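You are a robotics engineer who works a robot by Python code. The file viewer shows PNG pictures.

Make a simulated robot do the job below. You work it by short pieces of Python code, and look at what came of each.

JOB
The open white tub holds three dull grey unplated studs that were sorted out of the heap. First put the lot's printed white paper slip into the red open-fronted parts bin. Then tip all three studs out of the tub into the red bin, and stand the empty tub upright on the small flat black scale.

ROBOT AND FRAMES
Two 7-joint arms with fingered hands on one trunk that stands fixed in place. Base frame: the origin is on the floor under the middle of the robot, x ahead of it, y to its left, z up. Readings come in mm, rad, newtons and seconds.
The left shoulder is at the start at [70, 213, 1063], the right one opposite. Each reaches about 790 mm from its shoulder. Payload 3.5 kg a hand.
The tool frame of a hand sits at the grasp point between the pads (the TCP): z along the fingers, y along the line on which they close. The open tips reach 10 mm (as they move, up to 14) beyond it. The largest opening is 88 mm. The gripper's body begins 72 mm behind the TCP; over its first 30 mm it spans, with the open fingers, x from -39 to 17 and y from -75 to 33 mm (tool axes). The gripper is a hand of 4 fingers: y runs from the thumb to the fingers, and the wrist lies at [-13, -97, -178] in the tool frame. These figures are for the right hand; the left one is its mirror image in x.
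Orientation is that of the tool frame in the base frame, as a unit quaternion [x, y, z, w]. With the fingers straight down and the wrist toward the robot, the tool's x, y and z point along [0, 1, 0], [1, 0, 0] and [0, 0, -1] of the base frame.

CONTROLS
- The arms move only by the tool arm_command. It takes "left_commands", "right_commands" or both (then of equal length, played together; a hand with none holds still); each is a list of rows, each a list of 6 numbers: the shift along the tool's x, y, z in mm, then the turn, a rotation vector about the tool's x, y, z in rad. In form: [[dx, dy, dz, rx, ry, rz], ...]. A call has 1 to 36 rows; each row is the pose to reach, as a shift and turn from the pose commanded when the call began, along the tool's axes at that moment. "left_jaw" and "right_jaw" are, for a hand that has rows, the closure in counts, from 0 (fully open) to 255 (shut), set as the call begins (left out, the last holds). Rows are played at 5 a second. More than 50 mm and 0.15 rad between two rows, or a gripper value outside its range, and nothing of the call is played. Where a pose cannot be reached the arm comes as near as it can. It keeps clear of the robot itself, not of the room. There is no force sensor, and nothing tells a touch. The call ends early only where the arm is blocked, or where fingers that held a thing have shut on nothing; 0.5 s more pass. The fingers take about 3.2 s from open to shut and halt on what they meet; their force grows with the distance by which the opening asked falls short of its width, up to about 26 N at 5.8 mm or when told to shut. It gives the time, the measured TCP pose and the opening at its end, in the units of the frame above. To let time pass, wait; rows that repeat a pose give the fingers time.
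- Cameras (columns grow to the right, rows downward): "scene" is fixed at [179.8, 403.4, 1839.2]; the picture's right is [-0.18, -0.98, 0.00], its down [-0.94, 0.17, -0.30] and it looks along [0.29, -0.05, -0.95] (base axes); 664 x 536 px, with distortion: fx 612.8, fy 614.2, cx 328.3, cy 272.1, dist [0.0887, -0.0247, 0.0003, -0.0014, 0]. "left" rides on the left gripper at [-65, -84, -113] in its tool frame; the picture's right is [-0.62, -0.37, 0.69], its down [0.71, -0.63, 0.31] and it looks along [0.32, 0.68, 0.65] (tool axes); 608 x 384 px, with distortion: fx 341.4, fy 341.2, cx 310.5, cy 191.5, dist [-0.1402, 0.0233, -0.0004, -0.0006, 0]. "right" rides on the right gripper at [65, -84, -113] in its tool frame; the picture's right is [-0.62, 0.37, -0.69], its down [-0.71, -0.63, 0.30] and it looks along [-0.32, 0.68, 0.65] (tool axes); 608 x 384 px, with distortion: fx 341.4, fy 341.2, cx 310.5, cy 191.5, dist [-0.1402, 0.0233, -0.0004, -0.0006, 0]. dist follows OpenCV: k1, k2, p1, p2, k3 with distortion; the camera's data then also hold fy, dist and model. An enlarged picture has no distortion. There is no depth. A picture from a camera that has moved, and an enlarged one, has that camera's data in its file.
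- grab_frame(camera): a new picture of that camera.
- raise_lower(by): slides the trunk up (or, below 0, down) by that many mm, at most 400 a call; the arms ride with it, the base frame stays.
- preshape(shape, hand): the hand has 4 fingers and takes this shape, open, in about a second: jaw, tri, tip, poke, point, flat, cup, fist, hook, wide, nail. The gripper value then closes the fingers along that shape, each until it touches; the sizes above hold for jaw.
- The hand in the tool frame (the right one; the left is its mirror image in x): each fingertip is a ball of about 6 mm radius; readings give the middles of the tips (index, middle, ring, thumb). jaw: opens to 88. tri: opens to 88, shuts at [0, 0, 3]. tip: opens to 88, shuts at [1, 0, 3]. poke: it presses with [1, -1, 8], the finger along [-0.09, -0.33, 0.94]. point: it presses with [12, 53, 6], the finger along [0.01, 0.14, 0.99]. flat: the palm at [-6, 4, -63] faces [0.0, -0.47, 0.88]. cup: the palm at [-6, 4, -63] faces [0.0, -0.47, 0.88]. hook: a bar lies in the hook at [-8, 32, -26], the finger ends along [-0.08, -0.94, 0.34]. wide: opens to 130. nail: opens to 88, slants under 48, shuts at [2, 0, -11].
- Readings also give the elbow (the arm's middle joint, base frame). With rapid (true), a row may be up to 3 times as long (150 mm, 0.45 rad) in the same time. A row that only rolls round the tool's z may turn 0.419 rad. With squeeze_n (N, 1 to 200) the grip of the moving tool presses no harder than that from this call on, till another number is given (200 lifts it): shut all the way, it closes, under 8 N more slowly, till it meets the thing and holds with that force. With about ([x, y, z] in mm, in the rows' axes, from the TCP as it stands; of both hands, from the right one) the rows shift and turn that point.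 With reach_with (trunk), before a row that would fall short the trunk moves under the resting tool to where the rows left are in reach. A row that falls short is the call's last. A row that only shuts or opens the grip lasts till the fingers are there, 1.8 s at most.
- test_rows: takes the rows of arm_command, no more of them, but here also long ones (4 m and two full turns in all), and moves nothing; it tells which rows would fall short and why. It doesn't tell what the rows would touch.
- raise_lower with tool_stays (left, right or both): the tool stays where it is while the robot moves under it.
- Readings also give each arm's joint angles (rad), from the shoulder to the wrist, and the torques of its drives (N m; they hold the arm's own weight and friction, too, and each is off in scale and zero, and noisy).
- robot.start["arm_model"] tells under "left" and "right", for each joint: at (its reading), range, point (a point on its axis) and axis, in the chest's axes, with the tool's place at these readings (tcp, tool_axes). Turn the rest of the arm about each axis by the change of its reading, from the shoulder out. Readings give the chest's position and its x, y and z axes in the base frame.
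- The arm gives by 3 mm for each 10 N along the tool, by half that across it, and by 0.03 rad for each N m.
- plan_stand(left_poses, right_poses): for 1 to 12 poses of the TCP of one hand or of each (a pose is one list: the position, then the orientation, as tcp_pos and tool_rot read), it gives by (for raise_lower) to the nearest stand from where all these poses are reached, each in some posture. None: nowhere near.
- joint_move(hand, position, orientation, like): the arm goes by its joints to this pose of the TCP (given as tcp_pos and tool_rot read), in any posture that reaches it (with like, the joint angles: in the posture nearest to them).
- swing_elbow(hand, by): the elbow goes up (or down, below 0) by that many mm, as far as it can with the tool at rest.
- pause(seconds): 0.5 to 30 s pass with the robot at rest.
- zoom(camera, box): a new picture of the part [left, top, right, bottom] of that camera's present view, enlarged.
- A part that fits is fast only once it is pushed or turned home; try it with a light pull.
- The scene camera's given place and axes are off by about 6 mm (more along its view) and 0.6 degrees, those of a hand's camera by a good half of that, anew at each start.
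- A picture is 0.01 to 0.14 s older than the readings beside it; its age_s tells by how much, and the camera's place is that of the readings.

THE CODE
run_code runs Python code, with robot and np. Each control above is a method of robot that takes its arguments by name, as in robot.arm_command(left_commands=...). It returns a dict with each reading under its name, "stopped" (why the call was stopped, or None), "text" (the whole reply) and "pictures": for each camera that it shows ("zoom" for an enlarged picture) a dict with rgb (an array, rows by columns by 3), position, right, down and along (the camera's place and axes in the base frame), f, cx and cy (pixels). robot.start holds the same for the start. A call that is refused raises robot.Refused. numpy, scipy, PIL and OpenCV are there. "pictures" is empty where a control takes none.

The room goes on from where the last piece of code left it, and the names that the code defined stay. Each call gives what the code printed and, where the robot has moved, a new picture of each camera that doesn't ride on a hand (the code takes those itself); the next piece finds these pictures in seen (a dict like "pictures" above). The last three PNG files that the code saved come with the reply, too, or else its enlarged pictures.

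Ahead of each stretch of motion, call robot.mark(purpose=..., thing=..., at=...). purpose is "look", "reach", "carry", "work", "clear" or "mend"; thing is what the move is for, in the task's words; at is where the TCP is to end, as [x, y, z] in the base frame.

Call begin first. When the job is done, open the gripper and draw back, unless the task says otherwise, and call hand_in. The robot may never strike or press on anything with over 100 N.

Request:
begin()

```text
The code runs in /workdir/runs/start0.
clock: 0.0
left_tcp_pos: [337.0, 424.7, 1160.9]
left_tool_rot: [0.707, 0.707, -0.001, -0.001]
left_opening: 87.5
left_shape: jaw
left_fingertips: [[-5.7, 48.5, 1.8], [9.3, 50.1, 3.6], [23.3, 50.2, 0.2], [0.5, -49.5, 1.0]]
left_joint angles: [2.962, -0.108, -1.396, 1.768, -1.323, -0.707, -0.115]
left_joint torques: [4.39, -3.15, -2.02, -6.48, -0.1, 0.29, 0.01]
left_elbow: [129.2, 207.6, 1354.9]
right_tcp_pos: [398.5, 79.9, 1209.0]
right_tool_rot: [0.707, 0.708, -0.001, 0.001]
right_opening: 87.6
right_shape: jaw
right_fingertips: [[4.2, 48.9, 2.0], [-9.1, 49.9, 2.8], [-23.3, 49.9, 0.0], [-0.4, -49.9, 0.2]]
right_joint angles: [2.962, -0.236, 1.117, 1.171, 1.286, -0.908, -0.202]
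right_joint torques: [5.87, 8.72, 0.36, -5.09, -0.16, 0.5, 0.03]
right_elbow: [129.3, -119.8, 1338.0]
trunk travel left (down, up): [-626.0, 214.0]
chest position: [2.1, 2.5, 1063.4]
chest axes: [[1.0, 0.0, -0.0016], [0.0, 1.0, -0.0015], [0.0016, 0.0015, 1.0]]
at 0 s; pictures: scene
```

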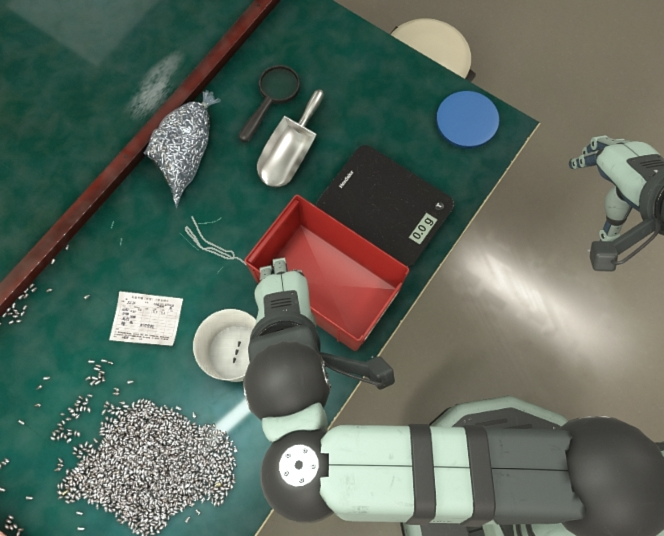

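```python
import json, cv2
from PIL import Image
print({k:v for k,v in robot.start.items() if k not in('pictures','text')})
for k,v in robot.start['pictures'].items(): print(k,{a:b for a,b in v.items() if a!='rgb'})
L=robot.grab_frame(camera='left'); Rr=robot.grab_frame(camera='right')
print(L['text'])
for r,n in((L,'left'),(Rr,'right')):
    p=r['pictures'][n]; print({a:b for a,b in p.items() if a!='rgb'})
    Image.fromarray(p['rgb']).resize((1216,768),Image.LANCZOS).save(n+'.png')
Z=robot.zoom(camera='scene',box=[90,130,490,450])
p=Z['pictures']['zoom']; print({a:b for a,b in p.items() if a!='rgb'},p['rgb'].shape)
Image.fromarray(p['rgb']).save('z.png')
```

```text
{'stopped': None, 'clock': 0.0, 'left_tcp_pos': [337.0, 424.7, 1160.9], 'left_tool_rot': [0.707, 0.707, -0.001, -0.001], 'left_opening': 87.5, 'left_shape': 'jaw', 'left_fingertips': [[-5.7, 48.5, 1.8], [9.3, 50.1, 3.6], [23.3, 50.2, 0.2], [0.5, -49.5, 1.0]], 'left_joint angles': [2.962, -0.108, -1.396, 1.768, -1.323, -0.707, -0.115], 'left_joint torques': [4.39, -3.15, -2.02, -6.48, -0.1, 0.29, 0.01], 'left_elbow': [129.2, 207.6, 1354.9], 'right_tcp_pos': [398.5, 79.9, 1209.0], 'right_tool_rot': [0.707, 0.708, -0.001, 0.001], 'right_opening': 87.6, 'right_shape': 'jaw', 'right_fingertips': [[4.2, 48.9, 2.0], [-9.1, 49.9, 2.8], [-23.3, 49.9, 0.0], [-0.4, -49.9, 0.2]], 'right_joint angles': [2.962, -0.236, 1.117, 1.171, 1.286, -0.908, -0.202], 'right_joint torques': [5.87, 8.72, 0.36, -5.09, -0.16, 0.5, 0.03], 'right_elbow': [129.3, -119.8, 1338.0], 'trunk travel left (down, up)': [-626.0, 214.0], 'chest position': [2.1, 2.5, 1063.4], 'chest axes': [[1.0, 0.0, -0.0016], [0.0, 1.0, -0.0015], [0.0016, 0.0015, 1.0]], 'arm_model': {'left': {'at': [2.96182, -0.10769, -1.39661, 1.76837, -1.32226, -0.70721, -0.11554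], 'range': [[-1.15192, 2.96706], [-0.40143, 2.56563], [-2.56563, 2.56563], [0.03491, 2.51327], [-1.46608, 1.46608], [-2.00713, 2.00713], [-3.00197, 3.00197]], 'point': [[68.3, 143.8, 0.5], [68.3, 211.3, 0.6], [83.9, 201.6, 87.2], [125.7, 207.4, 291.4], [165.3, 427.4, 293.4], [235.7, 432.8, 277.7], [268.9, 432.8, 233.9]], 'axis': [[0.0, -1.0, -0.0015], [-0.9842, -0.0003, 0.1773], [-0.1762, 0.109, -0.9783], [-0.966, 0.1721, 0.1932], [0.21, 0.0852, 0.974], [0.0911, -0.9936, 0.0673], [-0.6036, -0.0014, 0.7973]], 'slides': [False, False, False, False, False, False, False], 'tcp': [333.0, 420.5, 100.1], 'tool_axes': [[0.0008, 1.0, 0.0023], [1.0, -0.0008, 0.0023], [0.0023, 0.0023, -1.0]]}, 'right': {'at': [2.96165, -0.23614, 1.11701, 1.17164, 1.28648, -0.90687, -0.20211], 'range': [[-1.15192, 2.96706], [-0.40143, 2.56563], [-2.56563, 2.56563], [0.03491, 2.51327], [-1.46608, 1.46608], [-2.00713, 2.00713], [-3.00197, 3.00197]], 'point': [[68.3, -147.0, 0.0], [68.3, -214.5, -0.1], [83.5, -193.9, 84.7], [130.5, -120.6, 274.2], [226.0, 74.3, 327.5], [297.4, 62.9, 325.6], [330.6, 63.0, 281.8]], 'axis': [[0.0, -1.0, -0.0015], [0.9841, 0.0003, -0.1773], [0.1724, 0.2325, 0.9572], [-0.9027, 0.4261, 0.0591], [-0.0057, 0.1256, -0.9921], [-0.1598, -0.9795, -0.1231], [0.6038, 0.0017, -0.7972]], 'slides': [False, False, False, False, False, False, False], 'tcp': [394.7, 75.8, 148.1], 'tool_axes': [[-0.0002, 1.0, 0.0019], [1.0, 0.0002, 0.0024], [0.0024, 0.0019, -1.0]]}}}
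scene {'position': array([ 179.8,  403.4, 1839.2]), 'right': array([-0.1751, -0.9846,  0.    ]), 'down': array([-0.9401,  0.1672, -0.2971]), 'along': array([ 0.2925, -0.052 , -0.9548]), 'f': 612.8, 'cx': 328.3, 'cy': 272.1, 'fy': 614.2, 'dist': array([ 0.0887, -0.0247,  0.0003, -0.0014,  0.    ]), 'model': 'radial', 'age_s': 0.107}
right {'position': array([ 315.3,  144.9, 1322.5]), 'right': array([ 0.3682, -0.6202,  0.6927]), 'down': array([-0.6305, -0.714 , -0.3042]), 'along': array([ 0.6833, -0.3247, -0.654 ]), 'f': 341.4, 'cx': 310.5, 'cy': 191.5, 'fy': 341.2, 'dist': array([-0.1402,  0.0233, -0.0004, -0.0006,  0.    ]), 'model': 'radial', 'age_s': 0.124}
left {'position': array([ 253.1,  359.1, 1271.7]), 'right': array([-0.3693, -0.6187, -0.6934]), 'down': array([-0.6288,  0.7157, -0.3039]), 'along': array([ 0.6842,  0.3238, -0.6534]), 'f': 341.4, 'cx': 310.5, 'cy': 191.5, 'fy': 341.2, 'dist': array([-0.1402,  0.0233, -0.0004, -0.0006,  0.    ]), 'model': 'radial', 'age_s': 0.1}
taken
{'position': array([ 253.1,  359.1, 1271.7]), 'right': array([-0.3693, -0.6187, -0.6934]), 'down': array([-0.6288,  0.7157, -0.3039]), 'along': array([ 0.6842,  0.3238, -0.6534]), 'f': 341.4, 'cx': 310.5, 'cy': 191.5, 'fy': 341.2, 'dist': array([-0.1402,  0.0233, -0.0004, -0.0006,  0.    ]), 'model': 'radial', 'age_s': 0.1}
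{'position': array([ 315.3,  144.9, 1322.5]), 'right': array([ 0.3682, -0.6202,  0.6927]), 'down': array([-0.6305, -0.714 , -0.3042]), 'along': array([ 0.6833, -0.3247, -0.654 ]), 'f': 341.4, 'cx': 310.5, 'cy': 191.5, 'fy': 341.2, 'dist': array([-0.1402,  0.0233, -0.0004, -0.0006,  0.    ]), 'model': 'radial', 'age_s': 0.124}
{'position': array([ 179.8,  403.4, 1839.2]), 'right': array([-0.1751, -0.9846,  0.    ]), 'down': array([-0.9401,  0.1672, -0.2971]), 'along': array([ 0.2925, -0.052 , -0.9548]), 'f': 1027.8, 'cx': 394.1, 'cy': 238.7, 'age_s': 0.107} (536, 664, 3)
at 0 s; pictures: left.png, right.png, z.png
```

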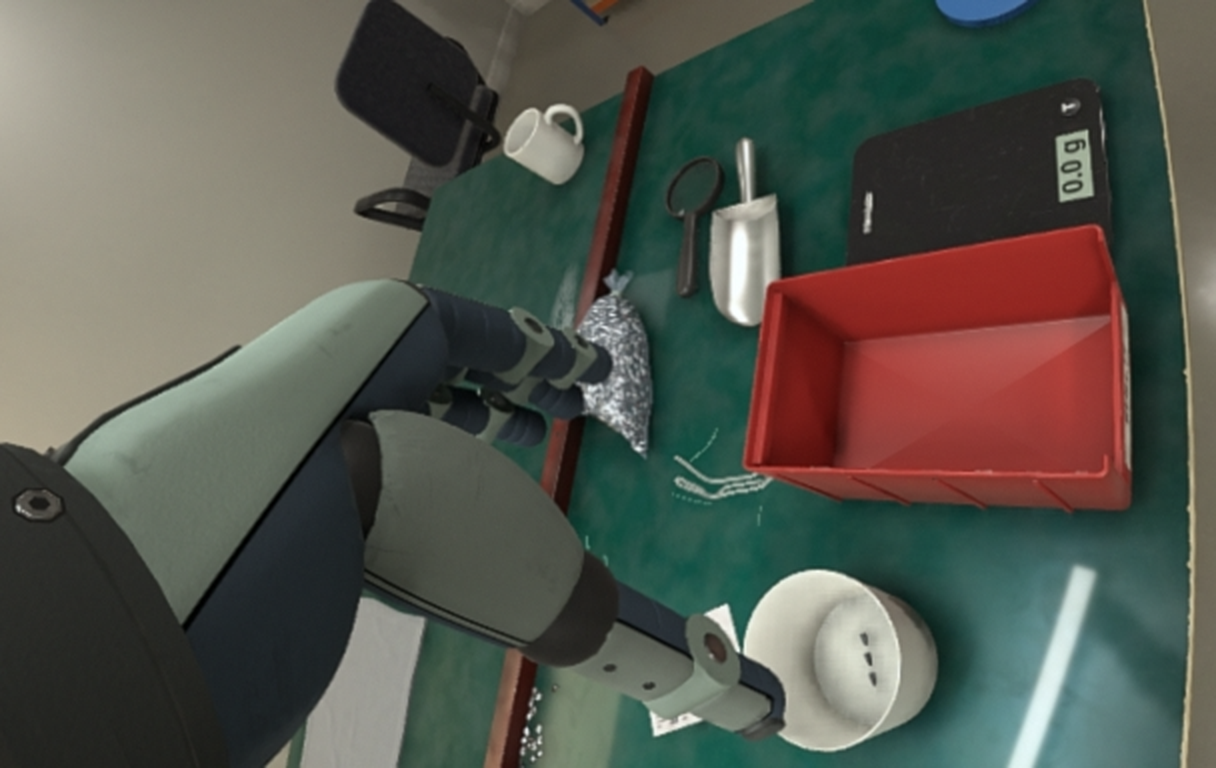

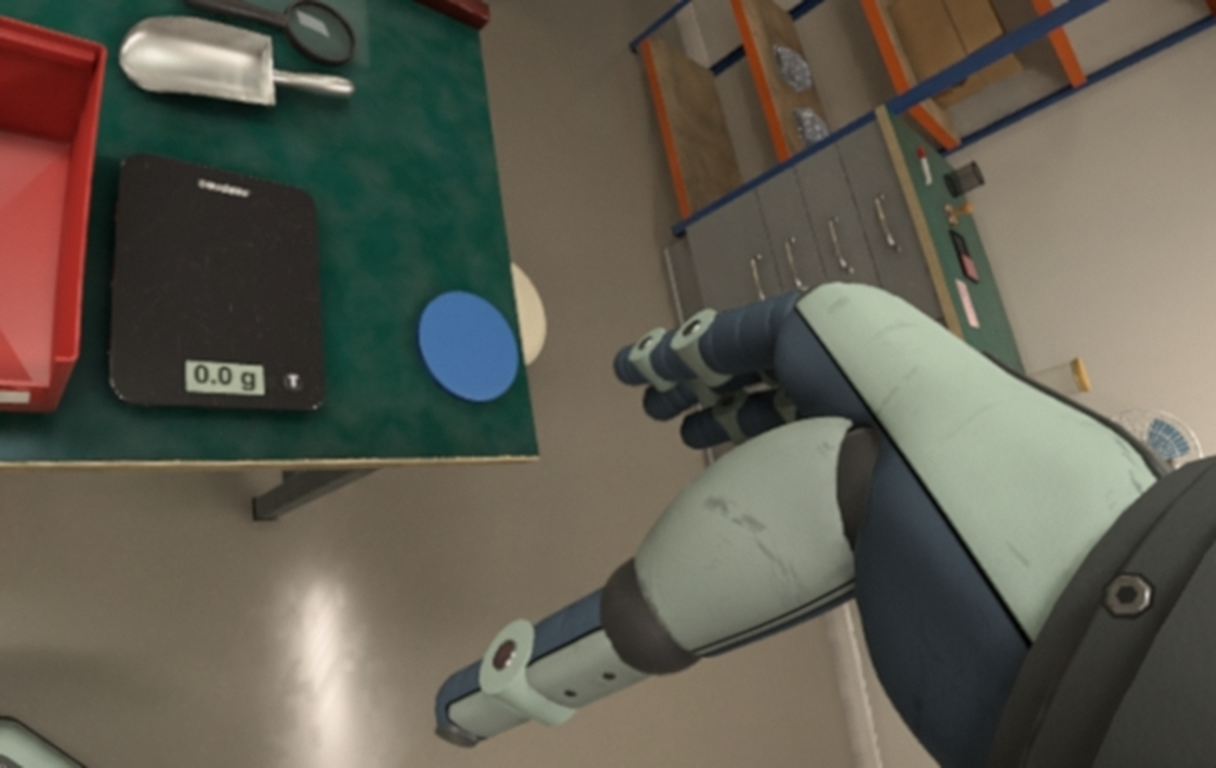

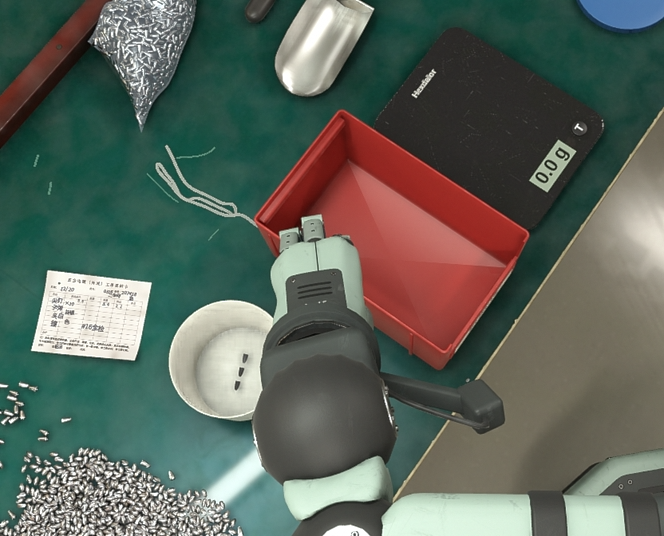

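```python
P={}
def zoom(cam,box,name,scale=1.5):
    z=robot.zoom(camera=cam,box=box)['pictures']['zoom']; P[name]=z
    im=Image.fromarray(z['rgb'])
    im.save(name+'.png'); print(name,z['rgb'].shape,z['f'],z['cx'],z['cy'])
    return z
P['L0']=L['pictures']['left'];P['R0']=Rr['pictures']['right'];P['S0']=robot.start['pictures']['scene'];P['SZ']=Z['pictures']['zoom']
zoom('scene',[90,270,205,365],'s_slip')
zoom('scene',[175,298,285,388],'s_tub')
zoom('left',[310,270,490,384],'l_tub')
```

```text
s_slip (536, 664, 3) 3490.3 1350.1 11.7
s_tub (536, 664, 3) 3671.1 917.0 -153.8
l_tub (384, 608, 3) 989.2 18.6 -229.6
at 0 s; pictures: s_slip.png, s_tub.png, l_tub.png
```

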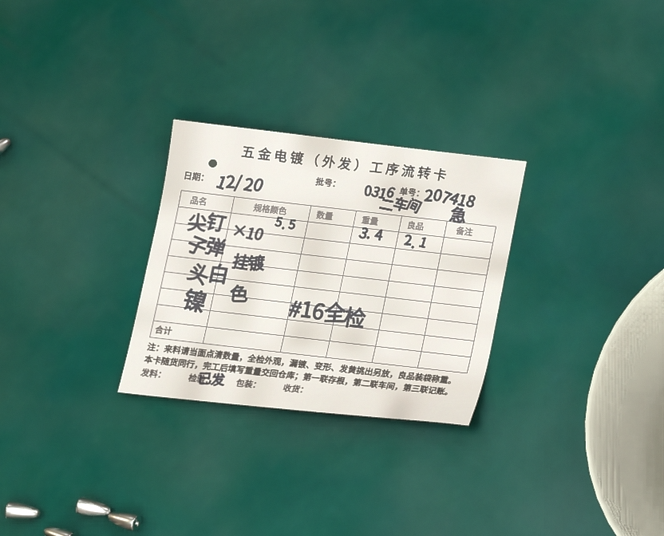

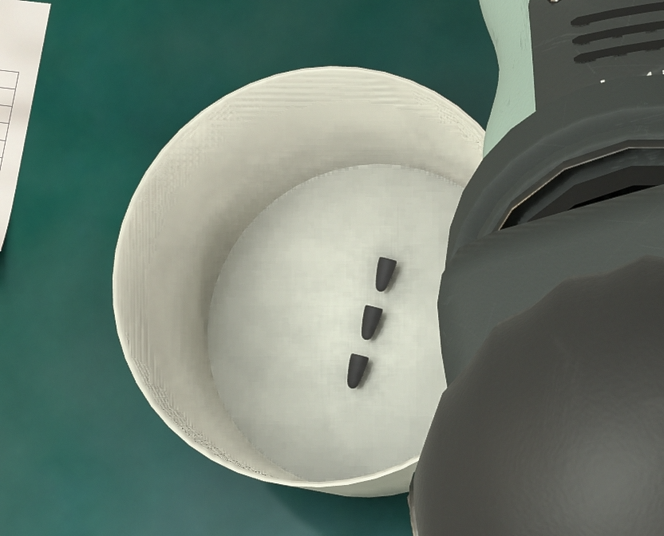

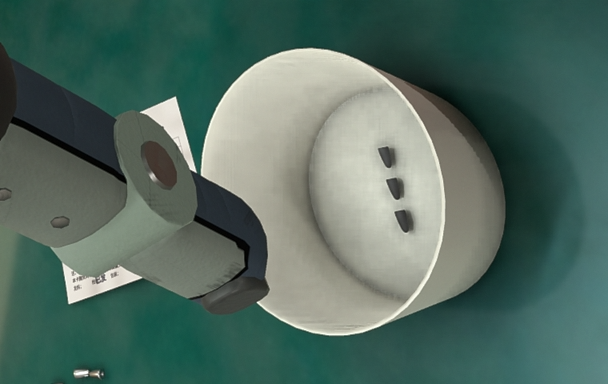

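```python
zoom('scene',[235,130,475,360],'s_bin')
zoom('left',[350,20,608,270],'l_bin')
zoom('right',[0,0,300,250],'r_bin')
```

```text
s_bin (536, 664, 3) 1437.1 269.6 330.9
l_bin (384, 608, 3) 449.1 114.2 265.8
r_bin (384, 608, 3) 442.2 486.0 296.8
at 0 s; pictures: s_bin.png, l_bin.png, r_bin.png
```

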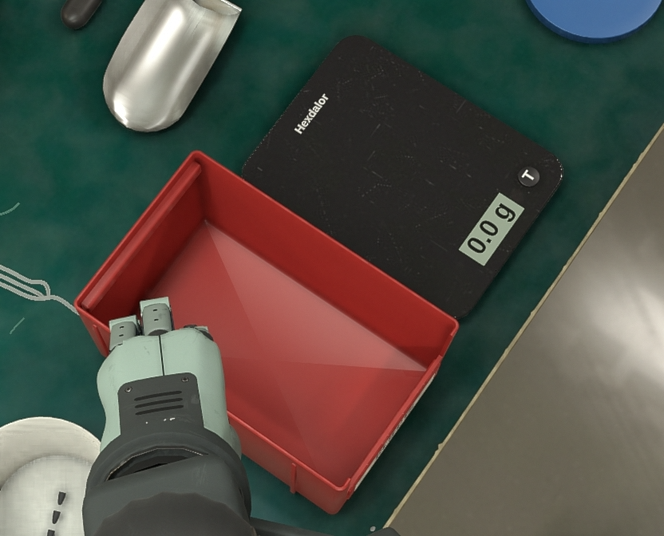

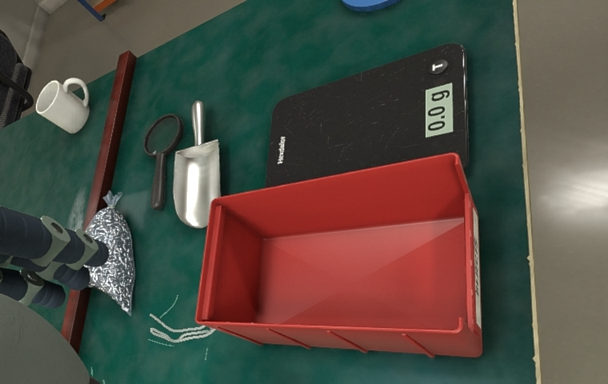

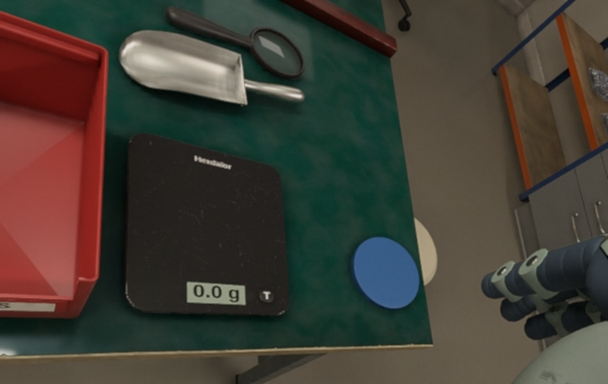

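```python
np.set_printoptions(precision=1,suppress=True,linewidth=150)
from scipy.spatial.transform import Rotation as Rot, Slerp
from scipy.optimize import least_squares
def ray(p,u,v):
    if isinstance(p,str): p=P[p]
    if 'dist' in p and p['dist'] is not None:
        K=np.array([[p['f'],0,p['cx']],[0,p.get('fy',p['f']),p['cy']],[0,0,1]])
        x,y=cv2.undistortPointsIter(np.array([[[u,v]]],float),K,np.array(p['dist'],float),None,None,(3,100,1e-9))[0,0]
    else: x,y=(u-p['cx'])/p['f'],(v-p['cy'])/p['f']
    d=p['along']+x*p['right']+y*p['down']
    return np.array(p['position'],float),d/np.linalg.norm(d)
def proj(p,X):
    if isinstance(p,str): p=P[p]
    X=np.atleast_2d(X)-p['position']
    c=np.stack([X@p['right'],X@p['down'],X@p['along']],1)
    K=np.array([[p['f'],0,p['cx']],[0,p.get('fy',p['f']),p['cy']],[0,0,1]])
    return cv2.projectPoints(c.astype(float),np.zeros(3),np.zeros(3),K,np.array(p.get('dist',np.zeros(5)),float))[0][:,0]
def tri(*obs):
    A=np.zeros((3,3));b=np.zeros(3);rs=[ray(*o) for o in obs]
    for o,d in rs:
        M=np.eye(3)-np.outer(d,d);A+=M;b+=M@o
    X=np.linalg.solve(A,b)
    return X,np.array([np.linalg.norm(np.cross(X-o,d)) for o,d in rs])
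def onz(p,u,v,z):
    o,d=ray(p,u,v);return o+d*(z-o[2])/d[2]
C={
'T':[('s_bin',528.5,176),('l_bin',438,66.5),('r_bin',267,296)],
'lcd_TL':[('s_bin',458.5,251),('l_bin',426.5,138.5),('r_bin',187,282)],
'lcd_TR':[('s_bin',500,192.5),('l_bin',425.5,90),('r_bin',245,285.5)],
'lcd_BR':[('s_bin',524,208),('l_bin',452,82.5),('r_bin',245.5,305)],
'lcd_BL':[('s_bin',483,266.5),('l_bin',453,132),('r_bin',187,303)],
'bin_backR':[('s_bin',196,151),('l_bin',213,199),('r_bin',105,49)],
'bin_frontR':[('s_bin',457,322),('l_bin',457,154),('r_bin',97,279)],
'bin_backL':[('s_bin',75,304),('l_bin',197,322)],
'bin_floor_backR':[('s_bin',206,221),('l_bin',264,238)],
'stud1':[('s_tub',386,273),('l_tub',386,156)],
'stud2':[('s_tub',371.5,321),('l_tub',394,187)],
'stud3':[('s_tub',357,370),('l_tub',403,219)],
'slip_TR':[('s_slip',526.5,161),('l_tub',176,96.5)],
'slip_TL':[('s_slip',174,119.5),('l_tub',69,303.5)],
'tablecorner':[('S0',539.5,122.5),('r_bin',432,345)],
'baggtip':[('SZ',141,131),('l_bin',131,316)],
}
for k,o in C.items(): print(k,*tri(*o))
```

```text
T [598.4 130.9 767. ] [14.5  9.6  5.7]
lcd_TL [543.2 200.5 771.3] [14.  10.7  3.8]
lcd_TR [587.4 157.6 769.5] [14.8 10.3  5. ]
lcd_BR [572.2 140.1 765.5] [14.2  9.6  5.6]
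lcd_BL [527.9 183.4 768.5] [13.7 10.3  4.5]
bin_backR [608.3 390.5 887.6] [11.8 10.1  2.9]
bin_frontR [455.6 231.8 873.7] [12.3  9.5  3.5]
bin_backL [501.7 487.1 904.2] [9.5 9.5]
bin_floor_backR [597.1 390.  782.6] [11.4 11.4]
stud1 [386.7 516.6 833.6] [5.2 5.2]
stud2 [374.6 521.8 834. ] [4.5 4.5]
stud3 [362.7 527.3 833. ] [3.9 3.9]
slip_TR [488.1 607.8 800.8] [7.4 7.4]
slip_TL [459.6 693.3 859.5] [45.7 45.7]
tablecorner [728.  -99.9 772.9] [11.5 11.5]
baggtip [661.8 606.  796.5] [10.8 10.8]
at 0 s; pictures: none, as the robot has not moved
```

```python
zoom('scene',[380,180,470,260],'s_lcd')
zoom('left',[490,30,590,110],'l_lcd')
zoom('right',[70,160,170,220],'r_lcd')
```

```text
s_lcd (536, 664, 3) 4128.1 -317.5 617.5
l_lcd (384, 608, 3) 1299.0 -670.6 710.1
r_lcd (384, 608, 3) 1796.5 1365.0 200.2
at 0 s; pictures: s_lcd.png, l_lcd.png, r_lcd.png
```

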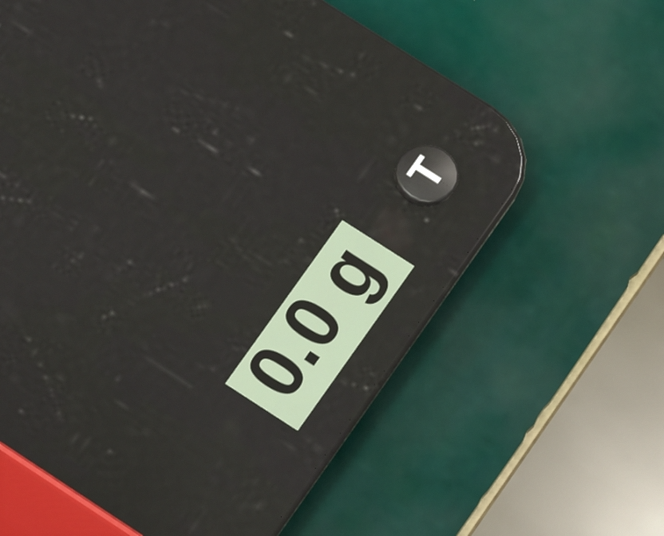

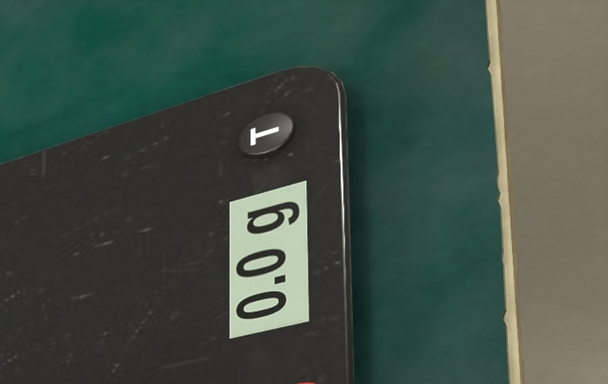

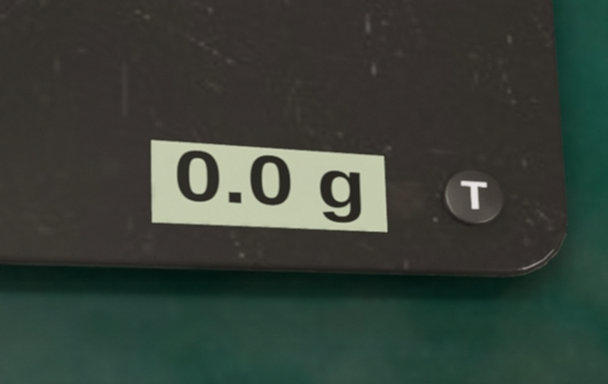

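```python
zoom('scene',[100,180,260,290],'s_str')
zoom('left',[280,195,400,295],'l_str')
zoom('scene',[550,120,664,280],'s_rh')
```

```text
s_str (536, 664, 3) 2586.6 951.0 423.8
l_str (384, 608, 3) 1279.0 190.1 -13.4
s_rh (536, 664, 3) 2088.2 -469.2 509.8
at 0 s; pictures: s_str.png, l_str.png, s_rh.png
```

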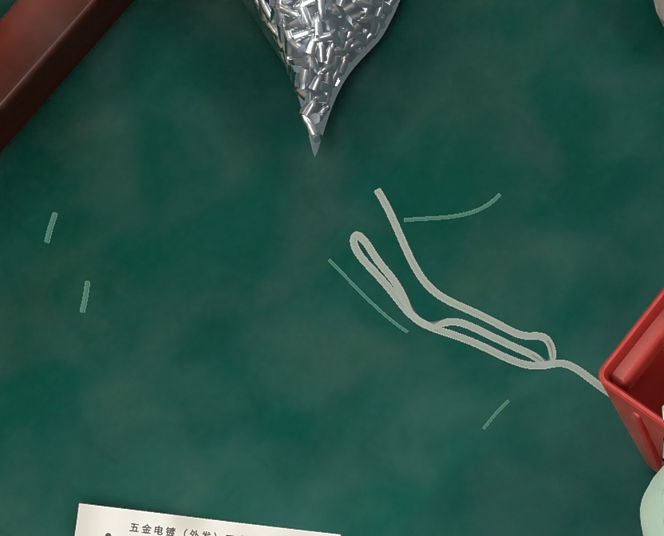

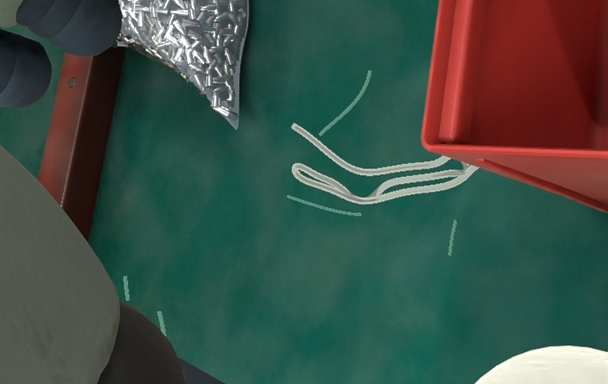

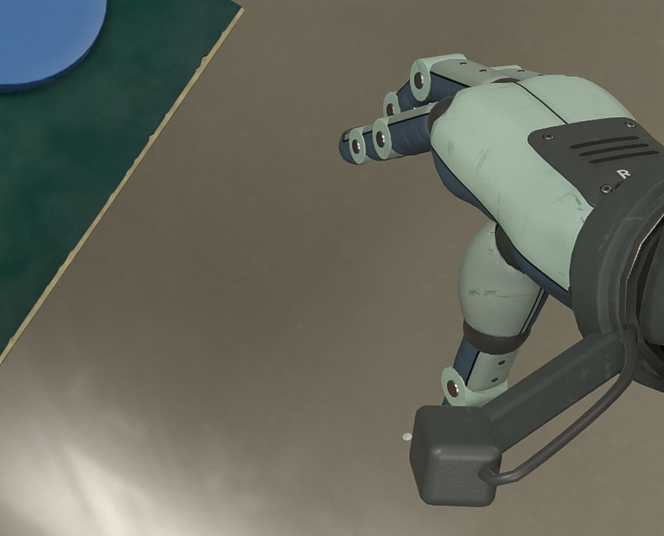

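```python
def camof(n): return {'s':'scene','l':'left','r':'right'}[n[0].lower()]
OFF={c:np.zeros(6) for c in('scene','left','right')}
def cor(n,off=None):
    p=dict(P[n]); o=(off or OFF)[camof(n)]
    R=np.stack([p['right'],p['down'],p['along']],1); U,_,Vt=np.linalg.svd(R);R=U@Vt
    p['position']=p['position']+R@o[:3]; R2=R@Rot.from_rotvec(o[3:]).as_matrix()
    p['right'],p['down'],p['along']=R2.T; return p
C={
'lcd_TL':[('s_lcd',225.5,383),('l_lcd',230,338.5),('r_lcd',151,140)],
'lcd_TR':[('s_lcd',342.5,220.5),('l_lcd',229.5,202),('r_lcd',384.5,156)],
'lcd_BR':[('s_lcd',414.5,266.5),('l_lcd',306.5,180.5),('r_lcd',387.5,232.5)],
'lcd_BL':[('s_lcd',298.5,430.5),('l_lcd',309,322),('r_lcd',152,222)],
'bin_backR':[('s_bin',196,153),('l_bin',213,199),('r_bin',105,49)],
'bin_frontR':[('s_bin',457,322),('l_bin',457,154),('r_bin',97,279)],
'bin_backL':[('s_str',604,380),('l_str',428,146)],
'bin_floor_backR':[('s_bin',206,221),('l_bin',264,238)],
'stud1':[('s_tub',386,273),('l_tub',386,156)],
'stud2':[('s_tub',371.5,321),('l_tub',394,187)],
'stud3':[('s_tub',357,370),('l_tub',403,219)],
'slip_TR':[('s_slip',526.5,161),('l_tub',176,96.5)],
'slip_BL':[('s_slip',118,392),('l_tub',69,303.5)],
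't_corner':[('s_rh',243,9),('r_bin',432,345)],
'bagtip':[('s_str',315,156),('l_str',237,129)],
't_a':[('s_str',500,194),('l_str',370,70.5)],
't_b':[('s_str',404,220),('l_str',320,135)],
't_c':[('s_str',329,260),('l_str',287.5,196.5)],
't_d':[('s_str',408,332),('l_str',362,214.5)],
't_e':[('s_str',509,401),('l_str',455.5,220.5)],
't_f':[('s_str',484,429),('l_str',449.5,256)],
't_g':[('s_str',55,212.5),('l_str',125,276)],
't_h':[('s_str',47,243),('l_str',127,300.5)],
't_i':[('s_str',87,281),('l_str',160,311.5)],
'strend':[('s_str',378,189),('l_str',293.5,125.5)],
'blue':[('S0',467.5,117.5),('r_bin',387,271.5)],
}
def toolR(q): return Rot.from_quat(q).as_matrix()
s0=robot.start
KNOWN=[('s_rh',351,148,np.array(s0['right_tcp_pos'])+toolR(s0['right_tool_rot'])@np.array(s0['right_fingertips'][0]),3.0)]
def BA(ztab=None,verbose=True):
    names=list(C);cams=list(OFF)
    x0=np.concatenate([np.concatenate([OFF[c] for c in cams]),[780,790]]+[tri(*[(cor(o[0]),o[1],o[2]) for o in C[k]])[0] for k in names])
    def f(x,det=False):
        off={c:x[6*i:6*i+6] for i,c in enumerate(cams)};zt,zs=x[18:20];X=x[20:].reshape(-1,3)
        cp={};r=[];D={}
        def g(n):
            if n not in cp: cp[n]=cor(n,off)
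            return cp[n]
        for c in cams:
            k=1 if c=='scene' else .6
            r+=list(off[c][:3]/(np.array([4,4,7])*k))+list(off[c][3:]/(np.radians(.45)*k))
        for k,Xi in zip(names,X):
            D[k]=[]
            for n,u,v in C[k]:
                p=g(n);e=(proj(p,Xi)[0]-[u,v]);s=np.hypot(1.0,p['f']*(0.0003 if camof(n)=='scene' else 0.001));r+=list(e/s);D[k].append(e)
            if k.startswith('t_'): r.append((Xi[2]-zt)/.5)
            if k.startswith('lcd'): r.append((Xi[2]-zs)/.3)
        for n,u,v,Xk,s in KNOWN:
            p=g(n);d=(Xk-p['position'])@p['along'];e=(proj(p,Xk)[0]-[u,v])*d/p['f'];r+=list(e/s);D[n+str(u)]=[e]
        if ztab: r.append((zt-ztab)/.5)
        if det: return off,zt,zs,dict(zip(names,X)),D
        return np.array(r)
    sol=least_squares(f,x0,x_scale='jac',loss='soft_l1',f_scale=2.5)
    off,zt,zs,X,D=f(sol.x,True);OFF.update(off)
    sd=np.sqrt(np.diag(np.linalg.inv(sol.jac.T@sol.jac)))
    print('cost',sol.cost,'ztab',zt,sd[18],'zscale',zs)
    for c in cams: print(c,off[c][:3],np.round(np.degrees(off[c][3:]),2).tolist())
    if verbose:
        for k in D: print(k,X.get(k),np.array(D[k]).ravel())
    return X,zt
X,zt=BA()
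```

```text
cost 8.702434683612706 ztab 743.2519987166031 8.32960554407847 zscale 760.4612049882048
scene [ 0.1  2.  -5.7] [-0.24, -0.91, -0.16]
left [ 1.  -1.5 -2. ] [0.09, 0.28, 0.05]
right [0.6 0.1 0.2] [-0.03, 0.17, 0.04]
lcd_TL [547.6 202.8 760.5] [-0.1  0.5 -0.   0.1  0.8 -0.2]
lcd_TR [590.  160.2 760.5] [ 0.1 -0.7  0.3  0.6 -0.6  0.4]
lcd_BR [572.8 143.2 760.5] [ 0.5 -0.6  0.3  0.4 -0.7 -0.5]
lcd_BL [530.4 185.9 760.4] [-0.4  0.3  0.4 -0.7 -0.  -0.5]
bin_backR [617.1 397.7 871.8] [ 0.4 -0.4 -0.2  0.5 -0.2  0.1]
bin_frontR [457.6 234.6 864.4] [ 0.2  0.9 -1.  -0.4  0.2  0.3]
bin_backL [514.3 500.2 870.7] [-0.2  0.3  0.1 -0.6]
bin_floor_backR [609.5 398.3 753.9] [ 0.2 -0.1 -0.2  0.4]
stud1 [404.1 543.3 751.3] [-0.   0.  -0.  -0.1]
stud2 [390.5 549.4 751.1] [ 0.  -0.2  0.1  0.3]
stud3 [377.  555.8 749.5] [ 0.  -0.5  0.3  0.6]
slip_TR [507.9 636.8 742.2] [-0.1  0.2 -0.  -0.3]
slip_BL [453.7 773.3 744.4] [ 0.  -0.2  0.1  0.3]
t_corner [ 744.7 -104.4  743.3] [-0.3 -0.   0.3  0.6]
bagtip [681.6 626.7 760.5] [ 0.1 -0.2 -0.   0.4]
t_a [656.  548.2 743.3] [ 0.  -0.1  0.1  0.1]
t_b [650.8 593.1 743.2] [-0.   0.2 -0.3 -0.4]
t_c [637.4 628.9 743.3] [-0.  -0.1  0.1  0.1]
t_d [596.4 597.  743.2] [ 0.2  0.3 -0.6 -0.3]
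t_e [556.3 556.  743.3] [-0.2 -0.1  0.5 -0.1]
t_f [545.  568.6 743.3] [-0.4  0.2  0.5 -0.7]
t_g [682.5 750.9 743.2] [ 0.1 -0.  -0.2  0.1]
t_h [668.1 755.7 743.3] [-0.4 -0.   1.  -0.2]
t_i [646.3 738.7 743.2] [ 0.3  0.2 -1.1 -0. ]
strend [667.9 603.2 743.7] [-0.2  0.2  0.1 -0.5]
blue [776.7  37.2 753.1] [-0.5  0.5  0.7  0.1]
s_rh351 None [ 4.1 -0.1]
at 0 s; pictures: none, as the robot has not moved
```

```python
for n,(u,v) in dict(TL=(174,119.5),TR=(526.5,161),BR=(469,425),BL=(118,392)).items(): print(n,onz(cor('s_slip'),u,v,zt))
rimobs={'s_tub':[(332,66.5),(113,280),(160,152),(240,87),(430,92),(480,127),(150,400),(230,466),(320,486),(400,468)],
'l_tub':[(305,47.5),(202,160),(230,88),(380,70),(430,135),(446,200),(430,275),(385,323),(335,336),(280,320)]}
def fitcirc(obs,x0):
    def f(x):
        return np.array([np.linalg.norm(onz(cor(n),u,v,x[2])[:2]-x[:2])-x[3] for n in obs for u,v in obs[n]])
    s=least_squares(f,x0);return s.x,s.fun
print(fitcirc(rimobs,[400,550,840,58]))
base={'l_tub':[(505,205),(497,165),(497,252),(480,277)],'s_tub':[(370,497),(335,494),(405,493)]}
for n in base:
    for u,v in base[n]: print(onz(cor(n),u,v,zt))
for u,v in [(208,330),(375,164),(250,215),(240,425)]: print('in',onz(cor('s_tub'),u,v,zt+3))
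for u,v in [(129,131),(280,168),(288,316),(126,311)]: print('scale',onz(cor('r_bin'),u,v,760.5))
print(tri((cor('s_bin'),340,490),(cor('l_bin'),460,331)))
print(tri((cor('s_bin'),334,515),(cor('l_bin'),481,356)))
print(tri((cor('s_bin'),442,355),(cor('l_bin'),468,194)))
# top-down map
def ortho(n,z,x0,x1,y0,y1,s=1.0):
    xs=np.arange(x1,x0,-1/s);ys=np.arange(y1,y0,-1/s)
    G=np.stack(np.meshgrid(xs,ys,indexing='ij')+[np.full((len(xs),len(ys)),z)] if isinstance(np.meshgrid(xs,ys),list) else (*np.meshgrid(xs,ys,indexing='ij'),np.full((len(xs),len(ys)),z)),-1)
    uv=proj(cor(n),G.reshape(-1,3)).reshape(len(xs),len(ys),2).astype(np.float32)
    return cv2.remap(P[n]['rgb'],uv[...,0],uv[...,1],cv2.INTER_CUBIC)
im=ortho('S0',zt,0,1000,-200,1000,0.9).copy()
for x in range(0,1001,100): cv2.line(im,(0,int((1000-x)*.9)),(1080,int((1000-x)*.9)),(255,255,0),1);cv2.putText(im,str(x),(2,int((1000-x)*.9)-2),0,.5,(255,255,0))
for y in range(-200,1001,100): cv2.line(im,(int((1000-y)*.9),0),(int((1000-y)*.9),900),(255,255,0),1);cv2.putText(im,str(y),(int((1000-y)*.9)+2,12),0,.5,(255,255,0))
Image.fromarray(im).save('ortho.png')
```

```text
TL [541.6 749.6 743.3]
TR [507.7 636.5 743.3]
BR [423.9 663.3 743.3]
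BL [453.9 773.7 743.3]
(array([389.7, 549.4, 834.9,  59. ]), array([-0.1,  0.1,  0.1,  0.3, -0.8, -0.3, -0.4, -0.5,  0. , -0.1,  0.1,  0.2, -0.2,  0.8,  0.1,  0.1, -0.2, -0. ,  0.3,  0.4]))
[357.4 511.4 743.3]
[372.6 502.5 743.3]
[344.2 528.4 743.3]
[340.1 542.5 743.3]
[339.7 557.5 743.3]
[342.3 567.7 743.3]
[339.1 547.1 743.3]
in [397.1 599.1 746.3]
in [439.1 543.  746.3]
in [430.  582.5 746.3]
in [367.  592.8 746.3]
scale [635.7 370.  760.5]
scale [757.8 251.8 760.5]
scale [599.5  98.  760.5]
scale [483.3 215.2 760.5]
(array([352.9, 339.1, 866.6]), array([0.1, 0.1]))
(array([356.2, 339.2, 746.5]), array([0.2, 0.2]))
(array([453.6, 240.1, 799. ]), array([0.3, 0.3]))
at 0 s; pictures: ortho.png
```

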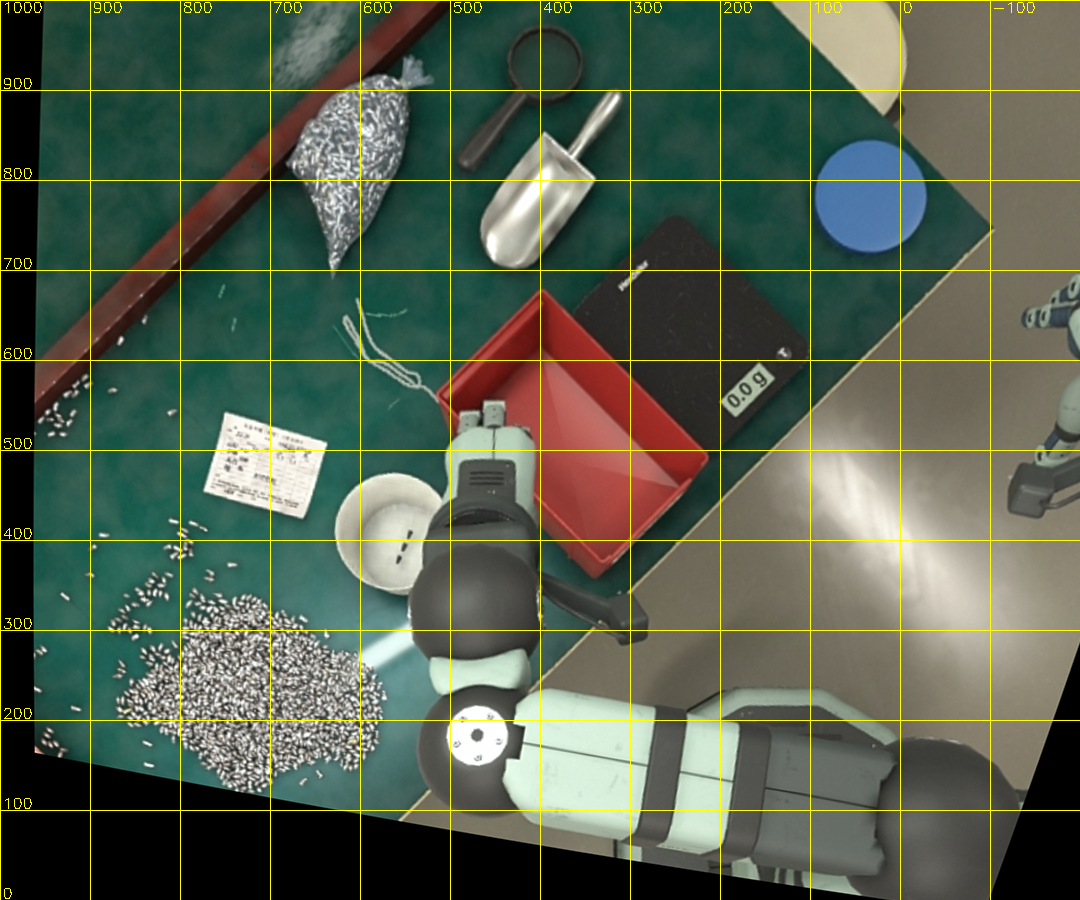

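```python
AM=robot.start['arm_model']['left']
q_at=np.array(AM['at']);QR=np.array(AM['range']);PT=np.array(AM['point']);AX=np.array(AM['axis']);AX/=np.linalg.norm(AX,axis=1)[:,None]
S=dict(robot.start)
def rv(a,t):
    K=np.array([[0,-a[2],a[1]],[a[2],0,-a[0]],[-a[1],a[0],0]]);return np.eye(3)+np.sin(t)*K+(1-np.cos(t))*K@K
def fk(q,dz=0):
    R=np.array(S['chest axes']).T.copy();t=np.array(S['chest position'])+[0,0,dz];pts=[]
    for i in range(7):
        pts.append(R@PT[i]+t);Ri=rv(AX[i],q[i]-q_at[i]);t=t+R@(PT[i]-Ri@PT[i]);R=R@Ri
    return R@np.array(AM['tcp'])+t,R@np.array(AM['tool_axes']).T,np.array(pts)
def ik(p,R,q0,dz=0,w=3):
    def f(q):
        a,b,_=fk(q,dz);return np.concatenate([a-p,200*Rot.from_matrix(b@R.T).as_rotvec(),w*(q-q0)])
    s=least_squares(f,np.clip(q0,QR[:,0]+.021,QR[:,1]-.021),bounds=(QR[:,0]+.02,QR[:,1]-.02),max_nfev=60)
    return s.x,np.linalg.norm(s.fun[:6])
RD=np.array([[0,1,0],[1,0,0],[0,0,-1.]]).T
def ori(yaw,lean=0,pitch=0):
    # yaw of tool y; pitch>0: fingers point forward; lean>0: wrist to the tool's +x (left)
    return Rot.from_euler('z',yaw,degrees=True).as_matrix()@RD@Rot.from_euler('x',-pitch,degrees=True).as_matrix()@Rot.from_euler('y',-lean,degrees=True).as_matrix()
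print(ori(0,20,0)@[0,0,-100],ori(0,0,20)@[0,0,100])
CMD=[np.array(S['left_tcp_pos']),toolR(S['left_tool_rot'])]
def rows_of(poses):
    p0,R0=CMD
    return [list(map(float,np.concatenate([R0.T@(np.array(p)-p0),Rot.from_matrix(R0.T@R).as_rotvec()]))) for p,R in poses]
q=np.array(S['left_joint angles']);print(fk(q)[0])
for yaw,lean,pitch in[(28,8,0),(15,8,10),(0,8,20),(-15,8,30)]:
    poses=[((430,672,900),ori(yaw,lean,pitch)),((435,670,752),ori(yaw,lean,pitch))]
    qq=q
    for p,R in poses:
        for i in range(3): qq,e=ik(np.array(p),R,qq)
        print(np.round(qq,2).tolist(),round(e,1),fk(qq)[2][3:6].ravel())
    print(robot.test_rows(left_commands=rows_of(poses))['text'])
```

```text
[ 0.  34.2 94. ] [ 34.2   0.  -94. ]
[ 335.5  422.8 1162.5]
[2.39, 0.77, -1.02, 1.11, -0.82, -0.33, 0.02] 0.0 [ 214.7  436.3 1195.9  271.3  636.7 1114.6  327.   659.4 1074.3]
[1.93, 0.92, -0.67, 0.98, -0.74, -0.12, -0.03] 0.0 [ 232.2  459.6 1099.2  284.4  640.   978.   332.   657.4  926.3]
every row is in reach
left fingertips at the last pose, as now bent (base frame): [[481.0, 687.0, 752.0], [475.0, 699.0, 749.0], [468.0, 712.0, 750.0], [391.0, 645.0, 752.0]]
[2.47, 0.92, -0.99, 1.06, -0.93, -0.3, -0.26] 0.0 [ 182.4  462.8 1179.1  236.4  659.4 1087.5  298.9  675.4 1054.8]
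[1.86, 1.11, -0.46, 0.86, -0.87, -0.15, -0.34] 0.0 [ 193.5  483.3 1072.6  245.9  661.6  948.4  303.9  673.4  906.8]
every row is in reach
left fingertips at the last pose, as now bent (base frame): [[483.0, 676.0, 760.0], [481.0, 689.0, 757.0], [477.0, 703.0, 758.0], [388.0, 655.0, 743.0]]
[2.6, 1.24, -0.69, 0.84, -0.92, -0.64, -0.59] 0.0 [ 130.3  498.5 1120.5  210.   689.2 1035.3  279.3  709.2 1030.6]
[0.95, 1.32, 1.08, 0.53, -0.74, -0.73, -0.87] 0.0 [141.8 493.5 996.3 220.5 674.1 890.5 284.3 707.2 882.6]
every row is in reach
left fingertips at the last pose, as now bent (base frame): [[481.0, 663.0, 768.0], [483.0, 677.0, 766.0], [483.0, 691.0, 767.0], [388.0, 668.0, 735.0]]
[1.75, 1.49, 0.97, 0.62, -0.05, -1.24, -1.51] 0.1 [ 119.9  506.  1055.8  230.3  696.2 1015.8  274.3  752.  1002.5]
[0.7, 1.16, 1.99, 0.2, 0.0, -1.3, -1.78] 14.5 [172.  473.2 962.1 242.7 671.9 888.1 273.2 731.6 860.9]
left hand would fall short: row 1, 2 (row 1: the arm is stretched; short by 7.0 mm and 0.017 rad; the last pose is in reach with the trunk moved by -100.0 mm; with reach_with the robot looks for a place from which the rows are in reach)
left fingertips at the last pose, as now bent (base frame): [[475.0, 652.0, 776.0], [481.0, 665.0, 774.0], [484.0, 678.0, 775.0], [394.0, 679.0, 727.0]]
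at 0 s; pictures: scene
```

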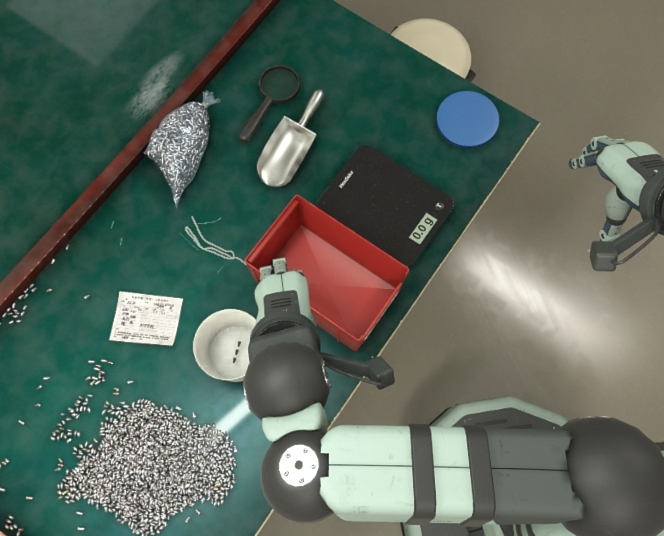

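```python
from scipy.interpolate import PchipInterpolator
from scipy.spatial.transform import RotationSpline
def path(wps,v=32,w=0.10,start=None,ramp=2.5):
    st=start or CMD
    ps=np.array([st[0]]+[np.array(p,float) for p,_ in wps]);Rs=[st[1]]+[R for _,R in wps]
    d=[max(np.linalg.norm(ps[i+1]-ps[i])/v,Rot.from_matrix(Rs[i].T@Rs[i+1]).magnitude()/w,1e-3) for i in range(len(wps))]
    s=np.concatenate([[0],np.cumsum(d)])
    fp=PchipInterpolator(s,ps);fr=PchipInterpolator(s,np.array([Rot.from_matrix(Rs[0].T@R).as_rotvec() for R in Rs]))
    ss=np.linspace(0,s[-1],600);pp=fp(ss);rr=Rot.from_rotvec(fr(ss))
    c=np.concatenate([[0],np.cumsum(np.maximum(np.maximum(np.linalg.norm(np.diff(pp,axis=0),axis=1)/v,(rr[:-1].inv()*rr[1:]).magnitude()/w),1e-9))])
    n=1
    while True:
        k=np.arange(n)+.5;sp=np.minimum(1,np.minimum(k+.25,n-k+.25)/ramp)
        if sp.sum()>=c[-1]: break
        n+=1
    t=np.interp(np.cumsum(sp)/sp.sum()*c[-1],c,ss)
    return [(fp(a),Rs[0]@Rot.from_rotvec(fr(a)).as_matrix()) for a in t]
def report(r):
    S.update({k:v for k,v in r.items() if k not in('pictures',)})
    Rm=toolR(S['left_tool_rot'])
    print('t',S['clock'],'stopped',r['stopped'],'tcp',S['left_tcp_pos'],'cmd',CMD[0],'rot err deg',np.degrees(Rot.from_matrix(CMD[1].T@Rm).as_rotvec()),'open',S['left_opening'])
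    print(' q',S['left_joint angles'],'tau',S['left_joint torques'],'elbow',S['left_elbow'],'chest',S['chest position'])
    print(' tips',S['left_fingertips'],'\n tips base',(np.array(S['left_tcp_pos'])+np.array(S['left_fingertips'])@Rm.T).round(1).tolist())
def play(poses,jaw=None,**kw):
    assert len(poses)<=36,len(poses)
    if jaw is not None: kw['left_jaw']=int(jaw)
    r=robot.arm_command(left_commands=rows_of(poses),**kw)
    if r['stopped']:
        print(r['text']);CMD[:]=[np.array(r['left_tcp_pos']),toolR(r['left_tool_rot'])]
    else: CMD[:]=[np.array(poses[-1][0],float),poses[-1][1]]
    report(r);return r
def grab(cam,name,k=2):
    p=robot.grab_frame(camera=cam)['pictures'][cam];P[name]=p
    im=Image.fromarray(p['rgb']);im.resize((int(im.width*k),int(im.height*k)),Image.LANCZOS).save(name+'.png');return p
def zat(cam,Xc,half,name,ref):
    u,v=proj(cor(ref),Xc)[0];H,W=P[ref]['rgb'].shape[:2];hv=half*H/W
    u=np.clip(u,half,W-half);v=np.clip(v,hv,H-hv)
    return zoom(cam,[int(u-half),int(v-hv),int(u+half),int(v+hv)],name)
tgt=[425,667,850]
robot.mark(purpose='reach',thing='printed white paper slip',at=tgt)
r=play(path([(tgt,ori(28,5,0))]))
print(r['text'])
grab('left','L1')
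```

```text
t 4.2 stopped None tcp [426.6, 665.2, 851.1] cmd [425. 667. 850.] rot err deg [ 0.  -0.1  0.3] open 87.5
 q [2.283, 0.735, -0.998, 1.222, -0.784, -0.168, -0.051] tau [8.98, -6.65, -2.94, -5.53, -0.26, 0.36, -0.03] elbow [229.5, 430.3, 1182.6] chest [2.8, 2.7, 1062.4]
 tips [[-5.7, 48.5, 1.8], [9.3, 50.1, 3.6], [23.3, 50.2, 0.2], [0.5, -49.5, 1.0]] 
 tips base [[472.3, 682.6, 849.8], [466.8, 696.4, 846.7], [460.3, 709.1, 848.8], [382.6, 642.6, 850.1]]
clock: 4.2
left_tcp_pos: [426.6, 665.2, 851.1]
left_tool_rot: [0.517, 0.855, -0.023, 0.038]
left_opening: 87.5
left_shape: jaw
left_fingertips: [[-5.7, 48.5, 1.8], [9.3, 50.1, 3.6], [23.3, 50.2, 0.2], [0.5, -49.5, 1.0]]
left_joint angles: [2.283, 0.735, -0.998, 1.222, -0.784, -0.168, -0.051]
left_joint torques: [8.98, -6.65, -2.94, -5.53, -0.26, 0.36, -0.03]
left_elbow: [229.5, 430.3, 1182.6]
right_tcp_pos: [398.6, 79.9, 1209.2]
right_tool_rot: [0.707, 0.708, -0.001, 0.0]
right_opening: 87.7
right_shape: jaw
right_fingertips: [[4.2, 48.9, 2.0], [-9.1, 49.9, 2.8], [-23.3, 49.9, 0.0], [-0.4, -49.9, 0.2]]
right_joint angles: [2.964, -0.232, 1.117, 1.175, 1.288, -0.908, -0.204]
right_joint torques: [5.63, 8.63, 0.31, -5.11, -0.18, 0.49, 0.05]
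right_elbow: [133.9, -121.5, 1338.6]
left joints allow a turn about the tool's z of: [0.524, -2.094]
trunk travel left (down, up): [-626.0, 214.0]
chest position: [2.8, 2.7, 1062.4]
chest axes: [[1.0, 0.0, -0.0021], [0.0, 1.0, -0.0026], [0.0021, 0.0026, 1.0]]
at 4 s; pictures: scene, L1.png
```

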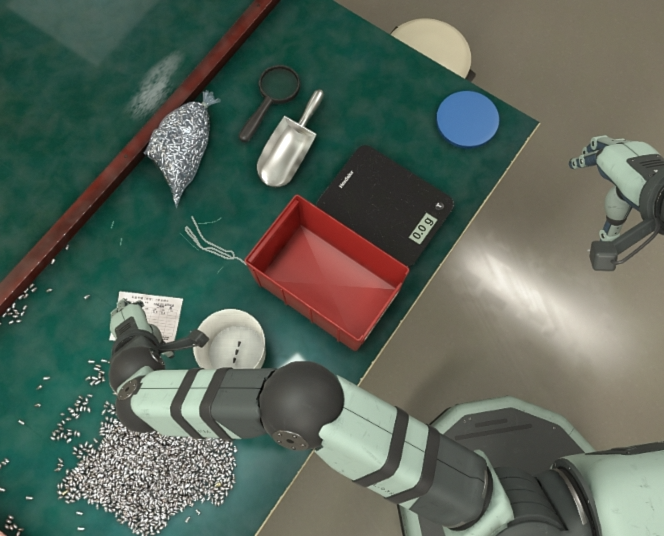

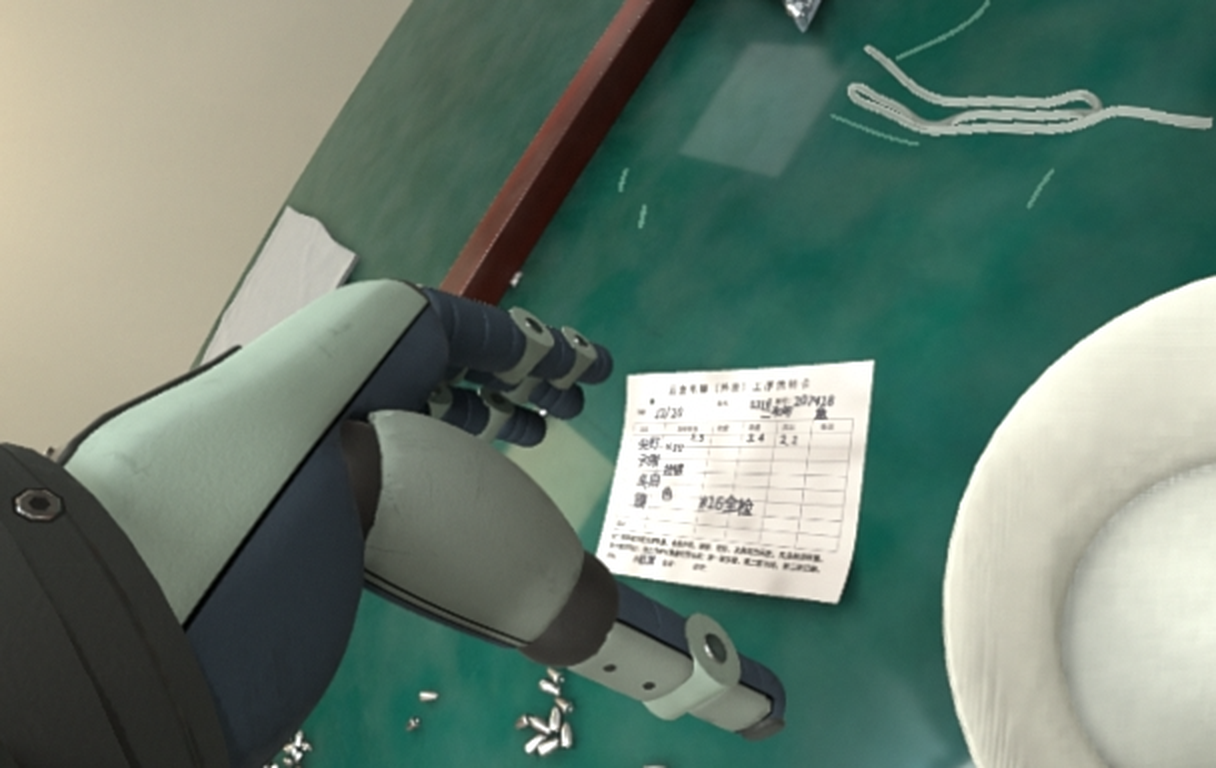

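```python
P['S1']=seen['scene']
zoom('left',[275,172,475,312],'l1_slip')
zoom('left',[295,0,545,130],'l1_str')
zoom('left',[350,240,455,310],'l1_corner')
```

```text
l1_slip (384, 608, 3) 888.6 124.8 52.3
l1_str (384, 608, 3) 735.0 34.8 492.3
l1_corner (384, 608, 3) 1739.8 -182.7 -248.7
at 4 s; pictures: l1_slip.png, l1_str.png, l1_corner.png
```

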